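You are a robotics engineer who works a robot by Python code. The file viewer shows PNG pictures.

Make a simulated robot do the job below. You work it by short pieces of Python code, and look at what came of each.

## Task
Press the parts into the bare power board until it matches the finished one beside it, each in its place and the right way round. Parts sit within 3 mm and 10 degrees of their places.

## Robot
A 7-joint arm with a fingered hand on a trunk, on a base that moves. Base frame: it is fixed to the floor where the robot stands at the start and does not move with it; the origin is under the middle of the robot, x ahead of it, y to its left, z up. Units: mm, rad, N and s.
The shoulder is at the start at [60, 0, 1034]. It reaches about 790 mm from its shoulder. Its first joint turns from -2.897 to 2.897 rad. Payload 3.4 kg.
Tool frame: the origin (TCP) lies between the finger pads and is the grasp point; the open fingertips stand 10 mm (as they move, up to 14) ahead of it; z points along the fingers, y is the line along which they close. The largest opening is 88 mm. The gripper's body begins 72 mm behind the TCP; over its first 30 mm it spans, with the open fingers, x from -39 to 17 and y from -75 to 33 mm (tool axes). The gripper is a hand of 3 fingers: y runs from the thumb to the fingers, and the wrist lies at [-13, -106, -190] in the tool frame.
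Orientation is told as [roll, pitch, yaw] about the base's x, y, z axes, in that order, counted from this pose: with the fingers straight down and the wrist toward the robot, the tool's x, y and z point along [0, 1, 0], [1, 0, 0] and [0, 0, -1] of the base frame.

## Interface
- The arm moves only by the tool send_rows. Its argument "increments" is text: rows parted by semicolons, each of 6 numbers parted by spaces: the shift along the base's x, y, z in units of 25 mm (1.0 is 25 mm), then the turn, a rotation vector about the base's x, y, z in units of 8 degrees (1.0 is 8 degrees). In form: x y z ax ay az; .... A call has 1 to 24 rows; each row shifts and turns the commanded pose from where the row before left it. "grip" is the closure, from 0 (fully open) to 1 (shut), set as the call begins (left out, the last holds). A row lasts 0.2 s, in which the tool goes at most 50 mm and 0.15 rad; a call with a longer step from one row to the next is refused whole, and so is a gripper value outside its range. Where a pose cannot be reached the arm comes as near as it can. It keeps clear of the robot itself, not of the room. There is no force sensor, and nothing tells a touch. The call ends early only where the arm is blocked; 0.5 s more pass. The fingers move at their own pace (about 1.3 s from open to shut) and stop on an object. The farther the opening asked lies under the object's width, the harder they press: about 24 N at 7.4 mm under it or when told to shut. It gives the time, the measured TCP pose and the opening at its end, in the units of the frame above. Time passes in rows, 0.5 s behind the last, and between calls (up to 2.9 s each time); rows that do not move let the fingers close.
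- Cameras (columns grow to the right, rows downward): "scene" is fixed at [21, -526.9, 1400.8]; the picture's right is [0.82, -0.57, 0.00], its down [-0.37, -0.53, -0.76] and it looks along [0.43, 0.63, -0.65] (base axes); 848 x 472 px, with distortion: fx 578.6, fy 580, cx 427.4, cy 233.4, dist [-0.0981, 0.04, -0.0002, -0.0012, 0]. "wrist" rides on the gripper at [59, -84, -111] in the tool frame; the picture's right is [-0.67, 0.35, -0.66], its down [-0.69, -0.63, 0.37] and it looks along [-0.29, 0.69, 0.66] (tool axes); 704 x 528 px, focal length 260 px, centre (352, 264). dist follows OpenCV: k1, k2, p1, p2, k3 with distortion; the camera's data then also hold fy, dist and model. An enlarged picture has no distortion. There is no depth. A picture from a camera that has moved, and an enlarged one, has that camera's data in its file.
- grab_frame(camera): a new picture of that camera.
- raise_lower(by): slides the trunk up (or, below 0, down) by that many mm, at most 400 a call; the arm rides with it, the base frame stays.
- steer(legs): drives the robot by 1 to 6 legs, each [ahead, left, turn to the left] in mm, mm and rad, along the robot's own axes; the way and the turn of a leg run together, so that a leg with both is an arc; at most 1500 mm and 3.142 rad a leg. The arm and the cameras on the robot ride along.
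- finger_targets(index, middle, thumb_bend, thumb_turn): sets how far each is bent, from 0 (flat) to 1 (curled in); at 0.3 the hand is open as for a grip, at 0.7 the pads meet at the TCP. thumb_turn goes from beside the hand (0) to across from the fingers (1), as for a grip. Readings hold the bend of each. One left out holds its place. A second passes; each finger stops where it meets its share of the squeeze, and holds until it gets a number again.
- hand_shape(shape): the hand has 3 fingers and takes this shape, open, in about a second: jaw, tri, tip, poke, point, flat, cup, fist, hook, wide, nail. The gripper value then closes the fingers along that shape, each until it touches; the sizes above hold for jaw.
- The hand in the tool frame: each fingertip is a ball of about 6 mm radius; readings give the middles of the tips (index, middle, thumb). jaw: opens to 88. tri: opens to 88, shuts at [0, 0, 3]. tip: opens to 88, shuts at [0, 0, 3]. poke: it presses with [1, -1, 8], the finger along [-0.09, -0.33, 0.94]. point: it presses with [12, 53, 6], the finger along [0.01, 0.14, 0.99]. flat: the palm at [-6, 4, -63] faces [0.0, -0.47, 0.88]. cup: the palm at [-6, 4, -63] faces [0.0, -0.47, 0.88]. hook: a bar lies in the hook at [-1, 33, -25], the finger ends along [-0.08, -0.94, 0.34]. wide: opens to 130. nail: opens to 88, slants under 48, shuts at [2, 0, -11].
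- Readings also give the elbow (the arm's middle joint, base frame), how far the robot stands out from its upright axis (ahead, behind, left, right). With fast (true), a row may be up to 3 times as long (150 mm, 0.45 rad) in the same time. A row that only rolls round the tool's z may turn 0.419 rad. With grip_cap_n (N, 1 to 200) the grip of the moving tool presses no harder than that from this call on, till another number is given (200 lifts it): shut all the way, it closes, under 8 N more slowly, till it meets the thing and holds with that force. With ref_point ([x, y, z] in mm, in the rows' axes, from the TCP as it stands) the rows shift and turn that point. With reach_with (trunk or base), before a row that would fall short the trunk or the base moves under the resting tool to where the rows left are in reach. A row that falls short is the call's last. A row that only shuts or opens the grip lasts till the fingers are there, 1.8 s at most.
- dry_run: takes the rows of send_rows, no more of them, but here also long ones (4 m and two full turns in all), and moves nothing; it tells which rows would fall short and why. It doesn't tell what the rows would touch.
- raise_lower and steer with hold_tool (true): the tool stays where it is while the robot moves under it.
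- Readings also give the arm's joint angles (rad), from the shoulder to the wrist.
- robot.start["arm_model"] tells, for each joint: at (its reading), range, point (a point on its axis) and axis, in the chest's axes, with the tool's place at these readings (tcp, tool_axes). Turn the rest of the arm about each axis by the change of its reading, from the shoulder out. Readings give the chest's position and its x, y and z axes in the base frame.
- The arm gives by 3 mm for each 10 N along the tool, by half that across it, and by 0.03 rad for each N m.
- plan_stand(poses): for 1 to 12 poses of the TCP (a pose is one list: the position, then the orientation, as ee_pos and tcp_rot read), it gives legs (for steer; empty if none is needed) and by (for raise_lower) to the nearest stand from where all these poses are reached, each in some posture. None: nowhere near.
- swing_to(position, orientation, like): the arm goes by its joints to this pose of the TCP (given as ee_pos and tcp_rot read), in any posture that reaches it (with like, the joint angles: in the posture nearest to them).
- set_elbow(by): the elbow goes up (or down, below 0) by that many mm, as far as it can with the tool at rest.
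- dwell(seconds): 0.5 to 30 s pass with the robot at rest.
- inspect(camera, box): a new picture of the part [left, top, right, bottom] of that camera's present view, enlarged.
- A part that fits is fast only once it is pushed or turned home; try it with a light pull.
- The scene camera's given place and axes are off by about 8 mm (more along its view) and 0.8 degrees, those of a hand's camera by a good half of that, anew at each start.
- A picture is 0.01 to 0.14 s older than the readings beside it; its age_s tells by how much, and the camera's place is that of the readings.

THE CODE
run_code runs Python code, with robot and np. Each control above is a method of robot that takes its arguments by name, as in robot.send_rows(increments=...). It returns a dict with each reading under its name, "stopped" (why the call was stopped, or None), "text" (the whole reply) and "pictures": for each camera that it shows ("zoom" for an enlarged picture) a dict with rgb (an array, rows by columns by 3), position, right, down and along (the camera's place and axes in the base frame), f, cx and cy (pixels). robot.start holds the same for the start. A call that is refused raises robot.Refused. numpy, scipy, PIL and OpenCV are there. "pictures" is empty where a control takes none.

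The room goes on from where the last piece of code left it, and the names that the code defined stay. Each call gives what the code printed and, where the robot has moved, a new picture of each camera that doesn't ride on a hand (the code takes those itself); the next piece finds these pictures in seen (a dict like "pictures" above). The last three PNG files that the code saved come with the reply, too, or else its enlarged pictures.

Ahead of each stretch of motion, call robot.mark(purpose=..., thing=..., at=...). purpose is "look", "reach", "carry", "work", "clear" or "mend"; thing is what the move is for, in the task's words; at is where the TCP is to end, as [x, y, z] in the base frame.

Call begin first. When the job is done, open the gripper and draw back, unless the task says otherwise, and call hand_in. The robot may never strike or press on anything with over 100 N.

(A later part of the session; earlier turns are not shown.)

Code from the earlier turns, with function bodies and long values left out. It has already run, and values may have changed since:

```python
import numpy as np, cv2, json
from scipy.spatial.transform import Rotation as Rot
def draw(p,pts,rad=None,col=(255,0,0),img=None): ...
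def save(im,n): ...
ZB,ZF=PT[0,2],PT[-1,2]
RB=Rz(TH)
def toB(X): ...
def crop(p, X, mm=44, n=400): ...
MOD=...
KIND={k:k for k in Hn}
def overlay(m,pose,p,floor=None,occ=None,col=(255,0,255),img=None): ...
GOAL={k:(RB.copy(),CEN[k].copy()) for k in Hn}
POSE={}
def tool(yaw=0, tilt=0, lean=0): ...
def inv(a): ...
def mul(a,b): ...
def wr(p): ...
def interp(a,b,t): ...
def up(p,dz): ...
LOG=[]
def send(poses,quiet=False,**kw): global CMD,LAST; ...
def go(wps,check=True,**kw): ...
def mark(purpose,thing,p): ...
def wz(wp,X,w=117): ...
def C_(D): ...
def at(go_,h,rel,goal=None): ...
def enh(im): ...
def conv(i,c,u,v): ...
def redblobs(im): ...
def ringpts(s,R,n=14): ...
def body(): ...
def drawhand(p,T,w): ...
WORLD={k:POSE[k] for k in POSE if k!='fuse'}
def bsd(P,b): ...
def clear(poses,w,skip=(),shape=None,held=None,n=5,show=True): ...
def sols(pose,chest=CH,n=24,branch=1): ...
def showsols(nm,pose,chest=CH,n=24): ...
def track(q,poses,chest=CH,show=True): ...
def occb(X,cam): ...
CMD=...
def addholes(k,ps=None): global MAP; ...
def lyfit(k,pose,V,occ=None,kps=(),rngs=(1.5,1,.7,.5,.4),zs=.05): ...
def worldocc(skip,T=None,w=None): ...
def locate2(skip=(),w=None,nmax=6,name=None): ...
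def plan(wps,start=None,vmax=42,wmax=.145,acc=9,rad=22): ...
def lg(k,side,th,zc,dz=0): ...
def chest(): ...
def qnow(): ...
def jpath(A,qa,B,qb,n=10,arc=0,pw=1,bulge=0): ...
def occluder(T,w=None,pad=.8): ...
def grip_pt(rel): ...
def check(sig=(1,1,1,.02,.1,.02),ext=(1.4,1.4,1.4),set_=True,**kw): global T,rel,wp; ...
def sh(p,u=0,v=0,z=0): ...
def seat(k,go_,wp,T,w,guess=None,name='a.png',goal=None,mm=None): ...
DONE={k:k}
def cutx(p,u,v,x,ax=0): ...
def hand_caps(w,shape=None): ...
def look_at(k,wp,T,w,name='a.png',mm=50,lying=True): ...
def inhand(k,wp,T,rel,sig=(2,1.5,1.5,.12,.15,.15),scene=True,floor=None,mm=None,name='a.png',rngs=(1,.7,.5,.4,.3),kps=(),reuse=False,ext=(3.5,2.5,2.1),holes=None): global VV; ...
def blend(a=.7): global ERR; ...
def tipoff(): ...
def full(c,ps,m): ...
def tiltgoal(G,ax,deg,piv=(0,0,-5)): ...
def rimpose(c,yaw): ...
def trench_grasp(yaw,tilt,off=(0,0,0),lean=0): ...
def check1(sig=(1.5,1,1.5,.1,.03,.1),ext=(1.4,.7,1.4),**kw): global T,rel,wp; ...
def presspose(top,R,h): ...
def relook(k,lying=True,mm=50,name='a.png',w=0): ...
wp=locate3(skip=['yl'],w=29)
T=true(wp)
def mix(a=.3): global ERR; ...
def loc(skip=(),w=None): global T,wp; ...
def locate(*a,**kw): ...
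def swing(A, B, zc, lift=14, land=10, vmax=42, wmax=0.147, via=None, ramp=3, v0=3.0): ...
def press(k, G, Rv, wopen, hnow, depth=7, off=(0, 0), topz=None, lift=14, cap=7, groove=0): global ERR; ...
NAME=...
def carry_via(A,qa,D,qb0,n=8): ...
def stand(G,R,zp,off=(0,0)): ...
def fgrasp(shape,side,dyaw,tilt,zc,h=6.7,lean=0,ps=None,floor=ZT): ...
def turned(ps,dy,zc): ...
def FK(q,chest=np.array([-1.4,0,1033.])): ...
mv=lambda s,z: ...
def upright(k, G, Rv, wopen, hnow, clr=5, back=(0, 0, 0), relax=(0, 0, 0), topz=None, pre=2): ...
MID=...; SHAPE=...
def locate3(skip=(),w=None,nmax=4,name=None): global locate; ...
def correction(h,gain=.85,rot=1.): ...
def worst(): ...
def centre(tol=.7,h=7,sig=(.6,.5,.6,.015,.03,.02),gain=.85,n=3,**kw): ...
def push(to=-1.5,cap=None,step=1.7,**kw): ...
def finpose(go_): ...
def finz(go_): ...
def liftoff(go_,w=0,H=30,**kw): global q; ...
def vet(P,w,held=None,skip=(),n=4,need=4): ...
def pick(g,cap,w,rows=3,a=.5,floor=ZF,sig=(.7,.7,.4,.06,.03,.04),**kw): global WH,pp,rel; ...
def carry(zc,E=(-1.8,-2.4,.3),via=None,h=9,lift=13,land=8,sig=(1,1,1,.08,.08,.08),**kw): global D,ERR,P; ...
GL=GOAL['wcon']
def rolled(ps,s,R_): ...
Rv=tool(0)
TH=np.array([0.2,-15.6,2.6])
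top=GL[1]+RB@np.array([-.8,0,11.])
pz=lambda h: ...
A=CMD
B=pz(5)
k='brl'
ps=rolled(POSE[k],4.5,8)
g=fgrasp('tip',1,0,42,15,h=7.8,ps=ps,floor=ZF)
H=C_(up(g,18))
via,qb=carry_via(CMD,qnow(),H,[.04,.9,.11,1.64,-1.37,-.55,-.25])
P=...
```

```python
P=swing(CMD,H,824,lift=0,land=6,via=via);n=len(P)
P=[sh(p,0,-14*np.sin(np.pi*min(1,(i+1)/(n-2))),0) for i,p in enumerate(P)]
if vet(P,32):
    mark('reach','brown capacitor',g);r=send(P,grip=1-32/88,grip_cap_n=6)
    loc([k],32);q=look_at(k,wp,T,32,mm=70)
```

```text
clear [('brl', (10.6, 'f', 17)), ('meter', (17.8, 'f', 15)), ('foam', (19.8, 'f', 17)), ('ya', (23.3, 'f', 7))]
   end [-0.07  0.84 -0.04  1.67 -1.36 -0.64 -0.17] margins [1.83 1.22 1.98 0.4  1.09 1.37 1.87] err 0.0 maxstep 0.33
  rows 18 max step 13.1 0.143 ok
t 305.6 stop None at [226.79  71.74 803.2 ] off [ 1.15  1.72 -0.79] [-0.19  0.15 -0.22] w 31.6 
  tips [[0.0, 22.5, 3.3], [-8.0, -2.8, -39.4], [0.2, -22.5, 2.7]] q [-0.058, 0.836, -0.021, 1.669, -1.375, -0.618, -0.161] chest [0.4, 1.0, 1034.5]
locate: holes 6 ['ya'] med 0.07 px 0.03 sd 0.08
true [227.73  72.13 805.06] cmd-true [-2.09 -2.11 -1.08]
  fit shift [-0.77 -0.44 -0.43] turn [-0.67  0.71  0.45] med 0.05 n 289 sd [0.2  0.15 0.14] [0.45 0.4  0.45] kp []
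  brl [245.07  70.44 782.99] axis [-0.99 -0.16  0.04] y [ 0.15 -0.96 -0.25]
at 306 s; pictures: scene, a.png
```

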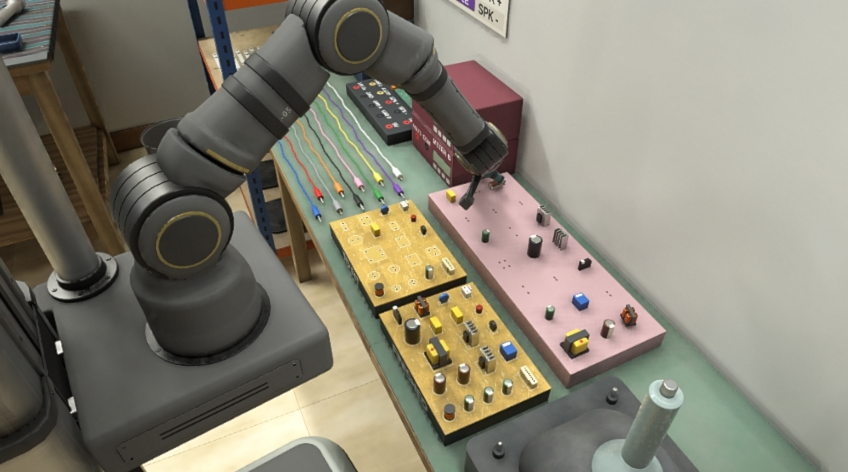

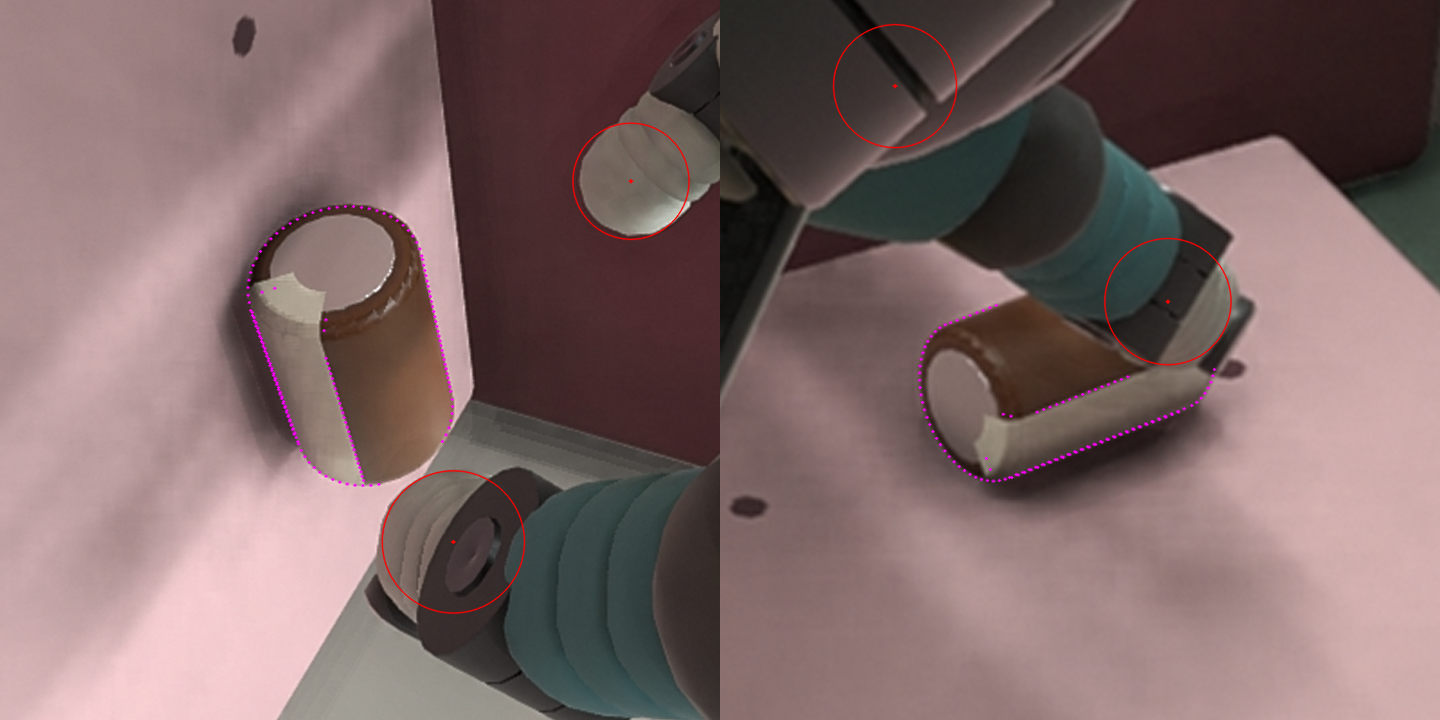

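```python
import inspect as _i
names='toB frB Rz tool mul inv flip interp up sh wr meas qnow chest showsols track IK send go swing vet carry_via clear mark loc mix at stand fgrasp rolled turned tiltgoal look_at inhand grip_pt where check tipoff worst correction pick carry centre push upright presspose liftoff seat finpose finz addholes two szoom wz crop overlay save'.split()
ok=0
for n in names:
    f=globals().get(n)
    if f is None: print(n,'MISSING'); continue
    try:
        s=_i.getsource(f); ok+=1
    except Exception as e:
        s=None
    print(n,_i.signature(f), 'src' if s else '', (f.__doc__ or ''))
print(ok)
print(k,SHAPE,MID)
print(q)
print(POSE.keys(),GOAL.keys(),WORLD.keys(),DONE)
```

```text
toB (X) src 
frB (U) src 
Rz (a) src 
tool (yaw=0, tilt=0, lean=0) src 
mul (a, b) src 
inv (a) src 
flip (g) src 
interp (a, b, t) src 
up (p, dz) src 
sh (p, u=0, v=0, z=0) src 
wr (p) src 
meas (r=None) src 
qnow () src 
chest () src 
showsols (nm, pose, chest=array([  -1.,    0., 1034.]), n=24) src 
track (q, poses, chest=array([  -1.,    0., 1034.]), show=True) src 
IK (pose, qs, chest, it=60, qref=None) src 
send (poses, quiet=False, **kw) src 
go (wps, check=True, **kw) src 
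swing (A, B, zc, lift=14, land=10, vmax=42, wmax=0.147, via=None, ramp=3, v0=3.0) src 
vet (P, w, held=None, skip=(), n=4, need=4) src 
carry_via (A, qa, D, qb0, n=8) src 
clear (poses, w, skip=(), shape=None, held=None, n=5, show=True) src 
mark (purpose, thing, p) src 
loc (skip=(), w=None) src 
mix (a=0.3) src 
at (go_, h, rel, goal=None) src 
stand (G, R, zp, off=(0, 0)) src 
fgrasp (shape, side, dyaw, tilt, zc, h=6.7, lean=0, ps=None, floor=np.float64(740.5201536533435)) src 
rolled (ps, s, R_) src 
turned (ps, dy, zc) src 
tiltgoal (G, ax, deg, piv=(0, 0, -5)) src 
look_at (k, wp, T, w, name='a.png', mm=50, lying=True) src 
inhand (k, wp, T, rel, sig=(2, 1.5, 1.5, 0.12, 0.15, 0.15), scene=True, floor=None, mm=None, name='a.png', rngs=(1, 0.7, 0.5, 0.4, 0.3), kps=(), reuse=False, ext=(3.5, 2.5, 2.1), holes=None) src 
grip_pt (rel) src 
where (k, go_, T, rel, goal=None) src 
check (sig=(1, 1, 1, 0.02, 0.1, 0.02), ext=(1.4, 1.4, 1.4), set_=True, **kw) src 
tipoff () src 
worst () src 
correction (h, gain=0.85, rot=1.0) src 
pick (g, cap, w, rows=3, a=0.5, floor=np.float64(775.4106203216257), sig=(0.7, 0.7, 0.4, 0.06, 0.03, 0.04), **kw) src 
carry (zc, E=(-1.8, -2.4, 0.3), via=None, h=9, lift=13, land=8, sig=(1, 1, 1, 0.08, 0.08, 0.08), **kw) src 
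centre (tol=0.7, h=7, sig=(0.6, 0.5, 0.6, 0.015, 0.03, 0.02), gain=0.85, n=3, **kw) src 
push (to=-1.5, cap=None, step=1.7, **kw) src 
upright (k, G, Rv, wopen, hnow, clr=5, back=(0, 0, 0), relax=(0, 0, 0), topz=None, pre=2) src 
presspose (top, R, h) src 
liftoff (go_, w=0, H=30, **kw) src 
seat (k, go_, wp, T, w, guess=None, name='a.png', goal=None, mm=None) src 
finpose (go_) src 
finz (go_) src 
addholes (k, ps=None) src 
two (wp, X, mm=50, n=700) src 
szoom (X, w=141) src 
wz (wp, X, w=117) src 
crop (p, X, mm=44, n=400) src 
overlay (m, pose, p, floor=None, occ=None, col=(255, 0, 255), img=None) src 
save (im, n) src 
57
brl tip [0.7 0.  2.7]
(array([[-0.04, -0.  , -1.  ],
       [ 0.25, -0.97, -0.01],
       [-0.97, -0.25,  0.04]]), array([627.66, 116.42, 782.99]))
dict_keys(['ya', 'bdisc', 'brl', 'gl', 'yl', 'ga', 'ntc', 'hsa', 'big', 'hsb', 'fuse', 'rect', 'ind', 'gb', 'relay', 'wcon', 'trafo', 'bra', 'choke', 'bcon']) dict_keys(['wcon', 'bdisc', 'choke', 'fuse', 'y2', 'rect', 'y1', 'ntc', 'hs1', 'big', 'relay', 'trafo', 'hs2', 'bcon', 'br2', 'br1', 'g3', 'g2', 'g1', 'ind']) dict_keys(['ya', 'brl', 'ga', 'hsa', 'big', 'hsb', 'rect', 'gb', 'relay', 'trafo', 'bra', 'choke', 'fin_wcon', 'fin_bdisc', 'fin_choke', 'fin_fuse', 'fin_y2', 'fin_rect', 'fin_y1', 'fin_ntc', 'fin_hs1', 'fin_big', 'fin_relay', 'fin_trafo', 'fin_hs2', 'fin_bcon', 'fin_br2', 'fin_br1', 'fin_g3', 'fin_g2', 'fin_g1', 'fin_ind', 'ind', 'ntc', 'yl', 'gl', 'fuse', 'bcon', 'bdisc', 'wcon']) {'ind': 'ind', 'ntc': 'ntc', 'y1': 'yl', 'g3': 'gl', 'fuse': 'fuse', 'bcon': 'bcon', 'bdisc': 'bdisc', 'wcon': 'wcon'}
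at 306 s; pictures: none, as the robot has not moved
```

```python
print({n:(toB(v[1]).round(1).tolist(), round(float(np.degrees(np.arctan2(*(v[0][:,0]@RB)[[1,0]])))) ) for n,v in GOAL.items() if n not in DONE})
print(NAME); print(KIND)
POSE['brl']=q; WORLD['brl']=q
ps=rolled(q,4.5,8); g=fgrasp('tip',1,0,42,15,h=7.7,ps=ps,floor=ZF)
print('g',toB(g[1]),'now',toB(CMD[1]), np.degrees(Rot.from_matrix(g[0]@CMD[0].T).as_rotvec()))
clear([CMD,g],32,skip=('brl',))
relp=mul(inv(g),ps)
for go_ in('br1','br2'):
    Dp=mul(GOAL[go_],inv(relp)); showsols(go_,Dp); clear(Dp,16,skip=('brl',)); print('  tool axes in board',(RB.T@Dp[0]).round(2).T.tolist())
s=robot.grab_frame(camera='scene');w_=robot.grab_frame(camera='wrist')
save(s['pictures']['scene']['rgb'],'s.png');save(w_['pictures']['wrist']['rgb'],'w.png')
```

```text
{'choke': ([-17.8, 86.4, 770.5], 0), 'y2': ([21.2, 51.5, 770.5], 0), 'rect': ([-56.7, 87.3, 770.5], 0), 'hs1': ([16.2, 8.5, 770.5], 0), 'big': ([-51.8, 45.4, 770.5], 0), 'relay': ([54.2, -35.9, 770.5], 0), 'trafo': ([-34.8, -0.6, 770.5], 0), 'hs2': ([14.2, -39.5, 770.5], 0), 'br2': ([-19.8, -45.5, 770.5], 0), 'br1': ([-54.7, -45.6, 770.5], 0), 'g2': ([-5.8, -85.5, 770.5], 0), 'g1': ([-33.7, -85.5, 770.5], 0)}
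{'yl': 'yellow capacitor', 'ya': 'yellow capacitor', 'gl': 'green capacitor', 'ga': 'green capacitor', 'gb': 'green capacitor', 'bra': 'brown capacitor', 'brl': 'brown capacitor', 'fuse': 'red fuse', 'bcon': 'beige connector', 'wcon': 'white connector', 'bdisc': 'blue disc', 'hsa': 'heat sink', 'hsb': 'heat sink', 'big': 'big black capacitor', 'rect': 'rectifier', 'relay': 'blue relay', 'trafo': 'transformer', 'choke': 'choke'}
{'wcon': 'wcon', 'bdisc': 'bdisc', 'choke': 'choke', 'fuse': 'fuse', 'y2': 'y', 'rect': 'rect', 'y1': 'y', 'ntc': 'ntc', 'hs1': 'hs', 'big': 'big', 'relay': 'relay', 'trafo': 'trafo', 'hs2': 'hs', 'bcon': 'bcon', 'br2': 'br', 'br1': 'br', 'g3': 'g', 'g2': 'g', 'g1': 'g', 'ind': 'ind', 'ya': 'y', 'yl': 'y', 'hsa': 'hs', 'hsb': 'hs', 'bra': 'br', 'brl': 'br', 'ga': 'g', 'gb': 'g', 'gl': 'g', 'fin_wcon': 'wcon', 'fin_bdisc': 'bdisc', 'fin_choke': 'choke', 'fin_fuse': 'fuse', 'fin_y2': 'y', 'fin_rect': 'rect', 'fin_y1': 'y', 'fin_ntc': 'ntc', 'fin_hs1': 'hs', 'fin_big': 'big', 'fin_relay': 'relay', 'fin_trafo': 'trafo', 'fin_hs2': 'hs', 'fin_bcon': 'bcon', 'fin_br2': 'br', 'fin_br1': 'br', 'fin_g3': 'g', 'fin_g2': 'g', 'fin_g1': 'g', 'fin_ind': 'ind'}
g [228.22  72.59 785.59] now [225.64  70.02 803.99] [0.   0.   0.83]
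  clear [('foam', (1.4, 'f', 1)), ('meter', (15.6, 'f', 1)), ('ga', (22.0, 'b', 1)), ('bench', (36.3, 'f', 1)), ('ya', (43.1, 'f', 1))]
br1 wrist [230. 209. 909.] d 297.0
     [-0.9   0.69 -0.01  2.31 -0.9   1.06 -2.23] margin 0.26 elbow [ 180.  151. 1212.]
     [-0.87  0.69  0.02  2.31  2.22 -1.07  0.93] margin 0.26 elbow [ 184.  148. 1212.]
  clear [('board', (8.1, 'f', 0)), ('ind', (11.0, 'f', 0)), ('bench', (38.1, 'f', 0)), ('platform', (40.2, 'b', 0)), ('fin', (58.2, 'f', 0))]
  tool axes in board [[0.66, -0.21, 0.72], [-0.31, -0.95, -0.0], [0.69, -0.22, -0.69]]
br2 wrist [264. 203. 909.] d 314.0
     [-0.8   0.72 -0.02  2.24 -0.98  1.07 -2.29] margin 0.33 elbow [ 198.  140. 1208.]
     [-0.97  0.73 -0.18  2.24  2.27 -0.99  0.78] margin 0.33 elbow [ 177.  160. 1206.]
  clear [('board', (8.1, 'f', 0)), ('ind', (11.7, 'f', 0)), ('bench', (38.1, 'f', 0)), ('gl', (41.3, 'f', 0)), ('yl', (45.6, 'f', 0))]
  tool axes in board [[0.66, -0.21, 0.72], [-0.31, -0.95, -0.0], [0.69, -0.22, -0.69]]
at 306 s; pictures: s.png, w.png
```

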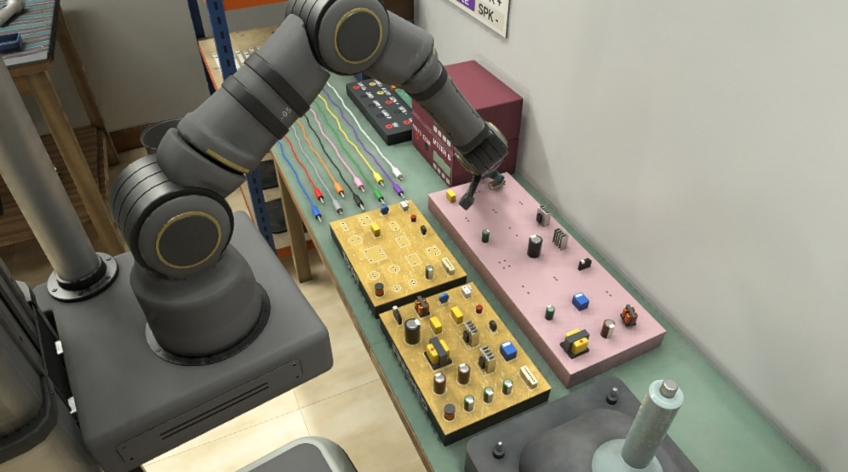

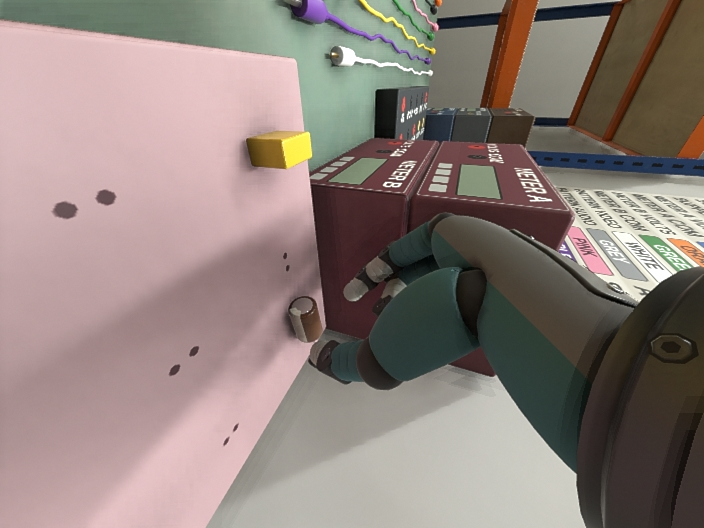

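```python
k='brl';m=MOD['br'];WH=32
loc([k],32); mix(.5)
mark('reach',NAME[k],g)
go([(C_(up(g,4)),7),(C_(g),3)])
loc([k],32); print((T[1]-g[1])@RB)
q2=look_at(k,wp,T,32); print(toB(q2[1]),q2[0][:,2]@RB,q2[0][:,1]@RB)
```

```text
locate: holes 6 ['ya'] med 0.08 px 0.03 sd 0.08
true [227.73  72.13 805.06] cmd-true [-2.09 -2.11 -1.08]
t 306.7 stop None at [227.29  72.43 784.3 ] off [ 0.57  1.74 -0.9 ] [ 0.18 -0.04 -0.14] w 31.7 
  tips [[0.0, 22.5, 3.3], [-8.0, -2.8, -39.4], [0.2, -22.5, 2.7]] q [-0.049, 0.904, -0.014, 1.628, -1.349, -0.639, -0.213] chest [0.2, 1.0, 1034.5]
locate: holes 0 ['ya'] med 0.02 px None sd 1.28
true [228.74  72.59 784.85] cmd-true [-2.01 -1.9   0.35]
[ 0.52 -0.01 -0.74]
  fit shift [-0.7  -0.23 -0.3 ] turn [-1.41  0.2   1.84] med 0.06 n 102 sd [0.52 0.4  0.2 ] [0.99 0.54 1.39] kp []
  brl [245.68  71.04 782.69] axis [-0.98 -0.19  0.03] y [ 0.18 -0.95 -0.27]
[245.68  71.04 782.69] [-0.98 -0.19  0.03] [ 0.18 -0.95 -0.27]
at 307 s; pictures: scene, a.png
```

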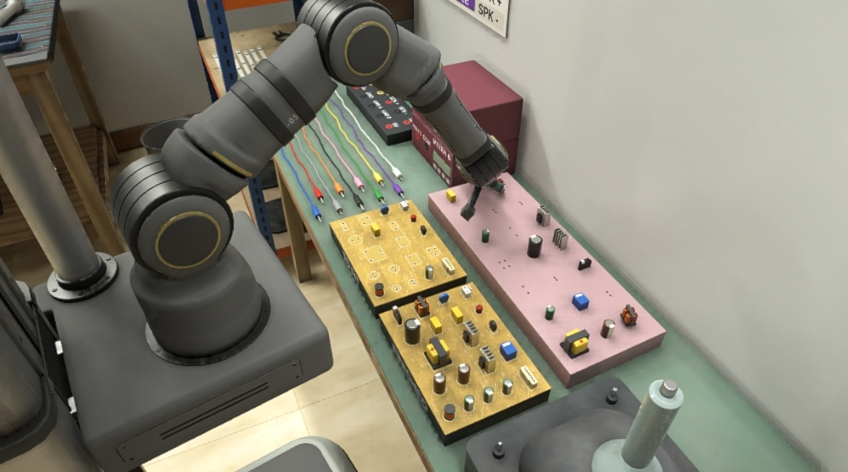

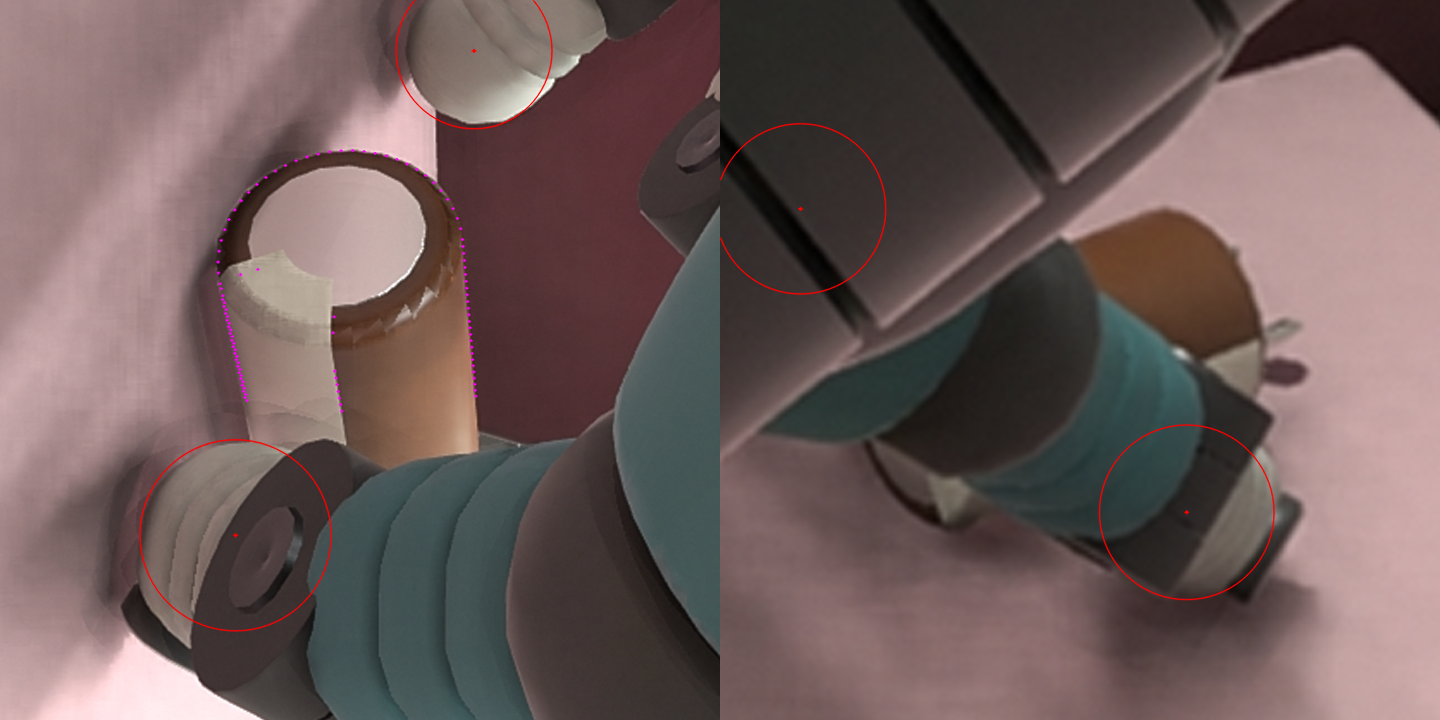

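```python
Tpre=(T[0],CMD[1]-RB@np.array([-2.05,-2.0,-0.3]))
send([CMD]*3,grip=1,grip_cap_n=6)
WH=16;WORLD.pop(k);loc();print((T[1]-g[1])@RB)
rel=inhand(k,wp,T,mul(inv(T),ps),sig=(1,.7,1,.05,.15,.2),ext=(.7,1.05,.7),floor=ZF,name='b.png');grip_pt(rel);pp=mul(T,rel);print(toB(pp[1]),pp[0][:,2]@RB,pp[0][:,1]@RB, 'expected',ps[0][:,1]@RB)
```

```text
t 307.9 stop None at [227.13  72.81 784.7 ] off [ 0.41  2.12 -0.5 ] [ 0.18 -0.04 -0.02] w 6.6 
  tips [[0.5, 12.9, 4.0], [-8.0, -2.8, -39.4], [-1.0, -12.1, 3.5]] q [-0.049, 0.904, -0.014, 1.63, -1.347, -0.639, -0.213] chest [0.1, 1.0, 1034.5]
locate: holes 6 ['ya'] med 0.07 px 0.07 sd 0.07
true [228.66  74.08 784.54] cmd-true [-1.94 -3.39  0.66]
[ 0.44  1.49 -1.05]
  coarse [-0.7   1.05 -0.35] score 0.54
  fit shift [-0.33  0.82 -0.72] turn [ 2.29  1.89 -7.81] med 0.1 n 80 sd [0.36 0.48 0.58] [2.08 1.37 2.41] kp []
  pinch point in the part [ 1.92 -1.34 14.07]
[243.92  76.82 783.38] [-0.98 -0.21  0.07] [ 0.22 -0.88  0.42] expected [ 0.14 -0.94  0.31]
at 308 s; pictures: scene, b.png
```

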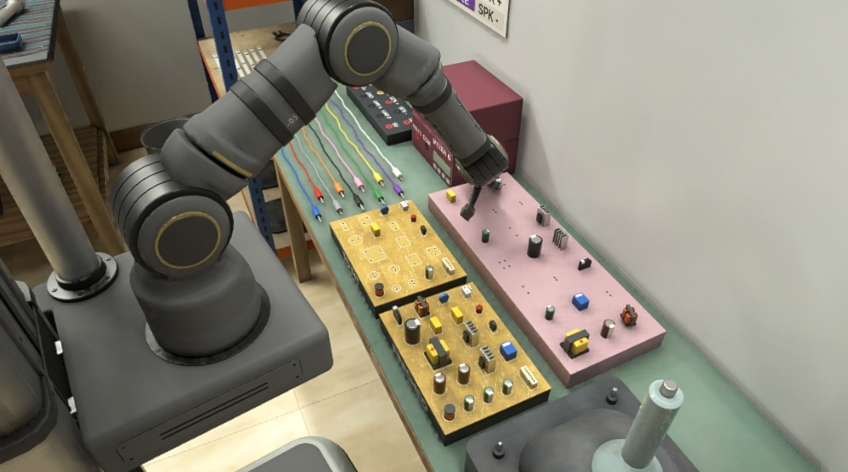

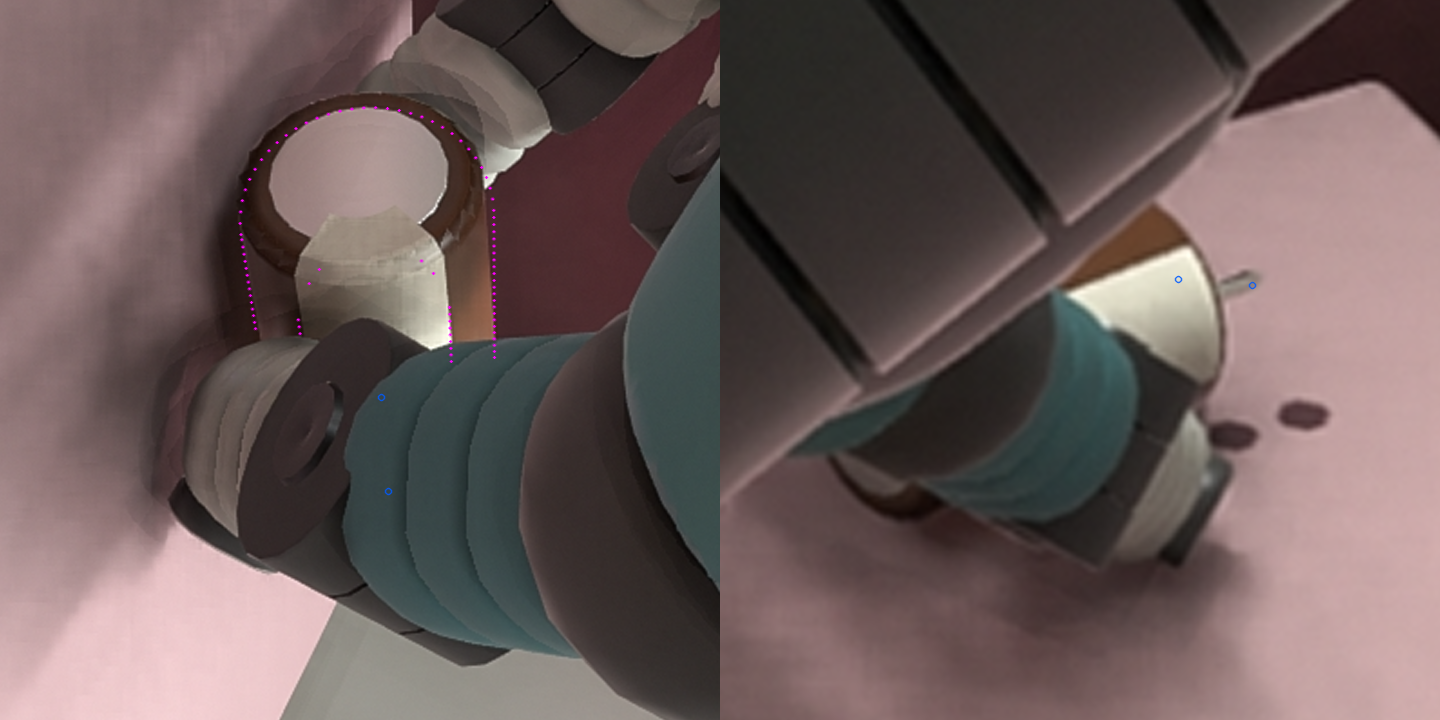

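```python
loc();print((T[1]-g[1])@RB)
r=robot.grab_frame(camera='wrist');print({a:r[a] for a in r if a in('fingertips','gripper_width','ee_pos')}); print(r['text'][:1500])
rel=inhand(k,wp,T,rel,sig=(1,1,1.5,.08,.15,.1),ext=(1.05,1.05,1.4),floor=ZF,name='b.png',rngs=(1.5,1,.7,.5,.4,.3));grip_pt(rel);pp=mul(T,rel);print(toB(pp[1]),pp[0][:,2]@RB,pp[0][:,1]@RB)
```

```text
locate: holes 6 ['ya'] med 0.07 px 0.07 sd 0.07
true [228.66  74.08 784.54] cmd-true [-1.93 -3.39  0.66]
[ 0.44  1.49 -1.05]
{}
taken
  coarse [0.7 0.7 0. ] score 0.7
  fit shift [-0.23  0.58  0.74] turn [ 3.7  -2.7   1.38] med 0.11 n 83 sd [0.43 0.6  0.65] [2.75 1.93 2.92] kp []
  pinch point in the part [ 1.84 -0.65 14.75]
[244.54  76.67 783.64] [-0.99 -0.15  0.02] [ 0.14 -0.88  0.45]
at 308 s; pictures: b.png
```

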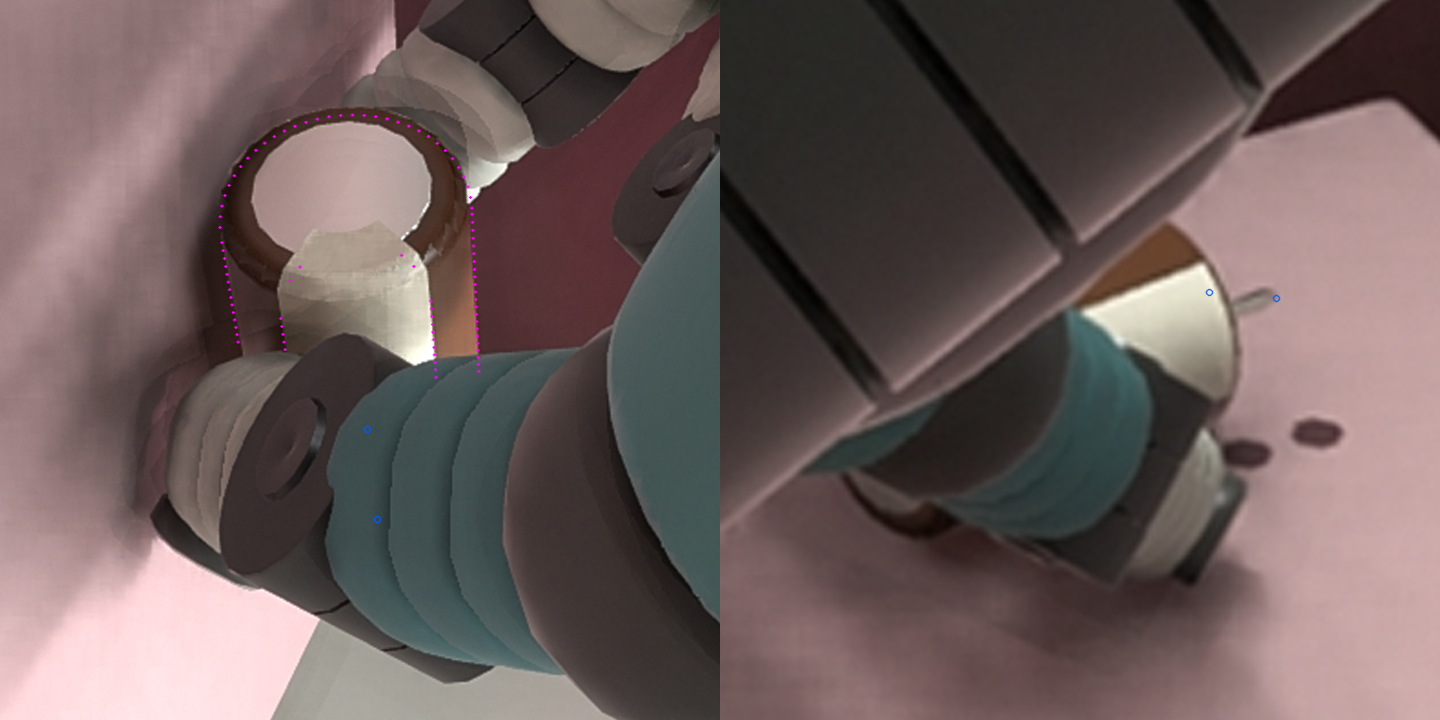

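```python
for c,r in LOG[-60:]:
    if r['gripper_width']<25: print(r.get('clock'),r['gripper_width'],r['fingertips'])
for go_ in('br1','br2'):
    GL=GOAL[go_];ERR=(np.eye(3),RB@np.array([-1.8,-2.4,.3]));D=at(None,9,rel,GL);showsols(go_,D)
    for qb0 in([-.98,.73,-.15,2.19,-.65,1.08,-2.36],[-.71,.73,.11,2.19,2.33,-1.19,.91]):
        via,qb=carry_via(CMD,qnow(),D,qb0);print(qb)
        P=swing(CMD,D,835,lift=13,land=8,via=via);print(vet(P,16,(k,rel),need=6))
```

```text
190.3 0.0 [[4.2, 2.9, 2.9], [-8.6, -0.9, 1.1], [-0.2, -4.6, 2.8]]
192.5 0.0 [[4.2, 2.9, 2.9], [-10.2, 0.5, 2.5], [-0.3, -2.5, 2.8]]
197.2 16.3 [[0.3, 12.7, 3.1], [-7.1, -2.6, -39.2], [-0.4, -15.1, 2.9]]
198.4 16.3 [[0.3, 12.7, 3.1], [-7.1, -2.6, -39.2], [-0.1, -13.9, 3.2]]
199.1 16.2 [[0.3, 12.7, 3.1], [-7.1, -2.6, -39.2], [-0.9, -15.0, 1.7]]
200.3 4.3 [[-0.1, 8.7, 3.9], [-6.5, -2.4, -42.1], [0.0, -7.6, 1.7]]
205.3 6.9 [[1.3, 8.5, 3.8], [-6.7, -2.5, -44.5], [0.0, -9.2, 1.3]]
205.9 6.9 [[1.3, 8.5, 3.8], [-6.7, -2.5, -44.5], [0.0, -9.2, 1.3]]
208.7 17.9 [[-0.2, 14.9, 4.3], [-7.4, -2.8, -39.6], [0.3, -15.1, 2.7]]
209.3 17.9 [[-0.2, 14.9, 4.3], [-7.4, -2.8, -39.6], [0.3, -15.1, 2.7]]
210.7 3.6 [[1.2, 7.1, 4.0], [-7.2, -3.4, -43.9], [-0.3, -10.7, 3.1]]
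212.8 13.6 [[-0.3, 12.7, 3.3], [-7.6, -3.2, -40.3], [-0.4, -13.2, 2.9]]
214.2 0.1 [[0.1, 8.6, 3.4], [-6.4, -2.6, -43.4], [-1.6, -8.5, 3.4]]
217.4 0.1 [[0.1, 8.6, 3.4], [-7.3, -3.4, -45.1], [-0.1, -9.9, 2.8]]
221.4 0.1 [[0.6, 7.5, 4.2], [-7.3, -3.4, -45.1], [-0.1, -9.9, 2.8]]
222.0 0.1 [[0.6, 7.5, 4.2], [-7.3, -3.4, -45.1], [-0.1, -9.9, 2.8]]
223.1 0.1 [[0.6, 7.5, 4.2], [-7.3, -3.4, -45.1], [0.4, -8.5, 3.8]]
223.8 0.1 [[0.6, 7.5, 4.2], [-6.9, -2.6, -45.8], [2.2, -7.8, 2.7]]
225.9 20.2 [[0.9, 16.3, 3.2], [-7.4, -3.3, -40.6], [0.5, -16.0, 2.5]]
231.8 0.0 [[6.1, 0.0, 3.6], [-9.0, -0.6, 3.2], [-0.9, -6.5, 1.6]]
233.6 0.0 [[4.9, 1.1, 2.6], [-10.5, -0.2, 1.3], [-1.1, -3.4, 2.0]]
239.8 24.6 [[-0.4, 16.7, 3.0], [-7.0, -3.1, -44.8], [0.0, -21.0, 3.1]]
244.8 24.8 [[0.7, 17.3, 4.0], [-6.9, -1.7, -49.2], [-1.0, -20.5, 1.9]]
245.4 24.5 [[0.7, 17.3, 4.0], [-6.9, -1.7, -49.2], [-1.0, -20.5, 1.9]]
260.9 9.3 [[1.3, 9.7, 3.4], [-8.4, -3.0, -39.5], [0.0, -11.0, 2.0]]
263.1 9.8 [[1.2, 3.4, 2.0], [-8.4, -2.5, -41.7], [-0.1, -10.7, 0.7]]
264.7 7.9 [[0.0, 9.5, 4.7], [-8.0, -3.0, -38.2], [0.4, -11.0, 2.9]]
267.0 14.7 [[0.4, 13.7, 3.9], [-8.0, -3.0, -38.2], [-0.4, -14.5, 1.3]]
268.1 14.7 [[0.4, 13.7, 3.9], [-8.0, -3.0, -38.2], [-0.4, -14.5, 1.3]]
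269.6 1.0 [[2.4, 4.7, 4.5], [-8.4, -3.6, -44.2], [0.3, -7.5, 2.3]]
272.6 0.1 [[2.3, 5.5, 3.7], [-8.0, -1.6, -48.8], [0.9, -6.7, 2.3]]
273.3 0.1 [[2.3, 5.5, 3.7], [-8.0, -1.6, -48.8], [0.9, -6.7, 2.3]]
273.8 0.1 [[2.3, 5.5, 3.7], [-8.0, -1.6, -48.8], [0.9, -6.7, 2.3]]
275.3 0.3 [[1.4, 5.0, 4.0], [-8.0, -1.6, -48.8], [0.9, -6.7, 2.3]]
276.1 1.3 [[1.4, 5.0, 4.0], [-8.0, -1.6, -48.8], [0.9, -6.7, 2.3]]
276.8 0.6 [[1.4, 5.0, 4.0], [-8.0, -1.6, -48.8], [0.8, -8.0, 2.8]]
279.0 12.4 [[0.0, 13.0, 3.9], [-7.3, -2.2, -40.2], [-0.3, -12.4, 2.3]]
281.6 0.0 [[2.7, 2.3, 2.4], [-7.1, -2.2, -45.9], [-1.1, -6.1, 1.6]]
283.3 0.0 [[2.0, 2.8, 3.0], [-6.9, -2.5, -44.7], [-0.9, -4.9, 2.7]]
287.3 21.4 [[-0.3, 17.4, 2.7], [-6.9, -2.5, -40.5], [0.3, -16.5, 2.1]]
288.8 21.4 [[-0.3, 17.4, 2.7], [-6.9, -2.5, -40.5], [0.3, -16.5, 2.1]]
290.4 6.5 [[0.8, 8.0, 4.3], [-7.2, -3.3, -45.9], [-0.1, -9.8, 2.0]]
294.9 6.1 [[0.8, 8.0, 4.3], [-6.2, -2.5, -49.7], [1.2, -9.3, 1.6]]
295.6 6.1 [[0.8, 8.0, 4.3], [-6.2, -2.5, -49.7], [1.2, -9.3, 1.6]]
297.1 6.2 [[0.8, 8.0, 4.3], [-6.2, -2.5, -49.7], [1.2, -9.3, 1.6]]
300.0 19.7 [[0.3, 15.7, 2.3], [-8.0, -2.8, -39.4], [1.9, -14.7, 2.9]]
301.6 20.4 [[0.3, 15.7, 2.3], [-8.0, -2.8, -39.4], [-0.3, -16.0, 3.0]]
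307.9 6.6 [[0.5, 12.9, 4.0], [-8.0, -2.8, -39.4], [-1.0, -12.1, 3.5]]
br1 wrist [254. 217. 918.] d 313.0
     [-0.91  0.69 -0.06  2.24 -0.75  1.11 -2.3 ] margin 0.33 elbow [ 180.  149. 1214.]
     [-0.79  0.69  0.06  2.24  2.33 -1.15  0.9 ] margin 0.33 elbow [ 194.  136. 1214.]
[-0.99  0.69 -0.15  2.25 -0.7   1.07 -2.33]
  clear [('board', (2.7, 'p', 28)), ('foam', (2.8, 'p', 0)), ('ind', (13.9, 'f', 28)), ('meter', (21.6, 'f', 0))]
   end [-2.12  1.65 -1.19  2.25 -2.3  -1.17 -0.48] margins [0.74 0.41 1.19 0.28 0.52 0.83 2.51] err 0.0 maxstep 0.22
  rows 29 max step 15.8 0.143 ok
True
[-0.71  0.69  0.13  2.25  2.28 -1.18  0.93]
  clear [('board', (2.7, 'p', 35)), ('foam', (2.8, 'p', 0)), ('platform', (13.4, 'b', 22)), ('ind', (13.9, 'f', 35))]
   end [-0.25  0.81  0.57  2.25  2.05 -1.42  1.1 ] margins [2.6  1.17 1.93 0.   0.8  0.58 1.9 ] err 0.217 maxstep 0.2
  rows 36 max step 14.2 0.142 would fall short: row 10, 11, 12, 13, 14, 15 (row 10: joint 4 at its end (1 is at the shoulder); short by 15.0 mm and 0.175 rad; another posture of the arm reaches the last pose; with reach_with the robot looks for a place from which the rows are in reach)
fingertips at the last pose, as now bent (base frame): [[307.0, 36.0, 792.0], [286.0, 70.0, 816.0], [320.0, 57.0, 792.0]]
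False
br2 wrist [289. 212. 918.] d 332.0
     [-0.97  0.73 -0.22  2.16 -0.71  1.06 -2.43] margin 0.41 elbow [ 179.  159. 1206.]
     [-0.77  0.71 -0.02  2.16  2.3  -1.14  0.81] margin 0.41 elbow [ 202.  135. 1209.]
[-0.92  0.72 -0.17  2.16 -0.75  1.08 -2.4 ]
  clear [('board', (2.7, 'p', 28)), ('foam', (2.8, 'p', 0)), ('ind', (19.2, 'f', 28)), ('meter', (21.6, 'f', 0))]
   end [-1.98  1.68 -1.23  2.16 -2.3  -1.14 -0.54] margins [0.88 0.38 1.19 0.36 0.53 0.87 2.45] err 0.0 maxstep 0.25
  rows 29 max step 14.9 0.144 ok
True
[-0.68  0.72  0.07  2.16  2.25 -1.18  0.85]
  clear [('board', (2.7, 'p', 34)), ('foam', (2.8, 'p', 0)), ('ind', (19.2, 'f', 34)), ('meter', (21.6, 'f', 0))]
   end [-0.12  0.86  0.62  2.16  1.94 -1.49  1.03] margins [2.61 1.17 1.82 0.   0.91 0.49 1.97] err 0.006 maxstep 0.2
  rows 35 max step 14.0 0.146 ok
True
at 308 s; pictures: scene
```

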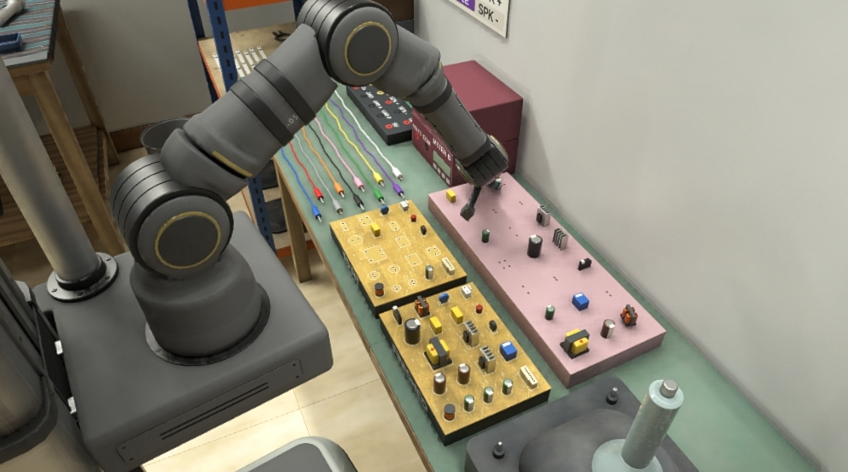

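```python
r=robot.dwell(seconds=.5);LAST=r;print(r['text'])
w_=robot.grab_frame(camera='wrist');z=wz(wp,mul(T,rel)[1]+mul(T,rel)[0][:,2]*14,200);save(z['rgb'],'w.png')
```

```text
clock: 308.4
ee_pos: [610.2, 121.6, 784.5]
tcp_rot: [-0.735, -0.006, 1.56]
gripper_width: 7.3
shape: tip
bend: [0.63, 0.96, 0.67, 1.0]
fingertips: [[0.0, 11.6, 3.7], [-7.4, -3.5, -43.8], [-1.2, -11.1, 2.4]]
joint angles: [-0.049, 0.904, -0.014, 1.63, -1.347, -0.639, -0.215]
elbow: [286.0, 9.8, 1169.4]
trunk travel left (down, up): [-507.0, 83.0]
robot x, y, heading: [1.4, -0.3, -0.003]
stands out: [623.0, 245.0, 237.0, 237.0]
chest position: [0.1, 1.0, 1034.5]
chest axes: [[1.0, 0.0, 0.0003], [0.0, 1.0, -0.0006], [-0.0003, 0.0006, 1.0]]
at 308 s; pictures: scene, w.png
```

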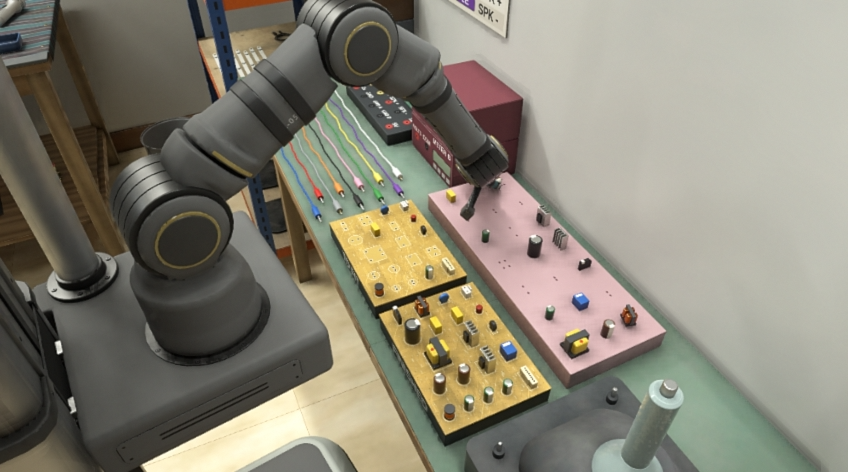

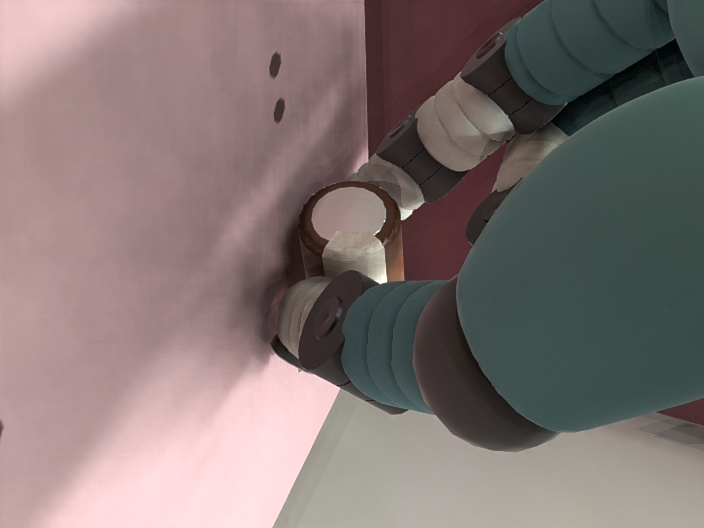

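```python
loc()
rel=inhand(k,wp,T,rel,sig=(1,1,1.5,.08,.15,.1),ext=(1.05,1.05,1.4),floor=ZF,name='b.png',rngs=(1.5,1,.7,.5,.4,.3));grip_pt(rel);pp=mul(T,rel);print(toB(pp[1]),pp[0][:,2]@RB,pp[0][:,1]@RB)
tp=T[1]+np.array(LAST['fingertips'])[[0,2]]@T[0].T
print('tips in part',(tp-pp[1])@pp[0],'tips board',toB(tp))
X=pp[1]+pp[0][:,2]*14
c=crop(wz(wp,X,150),X,50,900)
save(np.hstack([c['rgb'],draw(c,tp,6,img=overlay(m,pp,c,ZF,None))]),'a.png')
```

```text
locate: holes 0 ['ya'] med 0.03 px None sd 1.28
true [228.47  73.07 784.75] cmd-true [-1.74 -2.38  0.45]
  coarse [ 0.35  0.35 -0.7 ] score 0.71
  fit shift [-0.71  0.08  0.29] turn [ 4.5  -2.93  3.86] med 0.06 n 84 sd [0.33 0.52 0.61] [1.97 1.55 2.14] kp []
  pinch point in the part [ 2.12 -0.63 15.47]
[245.11  74.39 784.84] [-1.   -0.05 -0.02] [ 0.03 -0.89  0.46]
tips in part [[ -3.03 -11.09  15.41]
 [  5.91   9.73  13.16]] tips board [[229.27  84.92 782.07]
 [232.52  62.45 783.71]]
at 308 s; pictures: b.png, a.png
```

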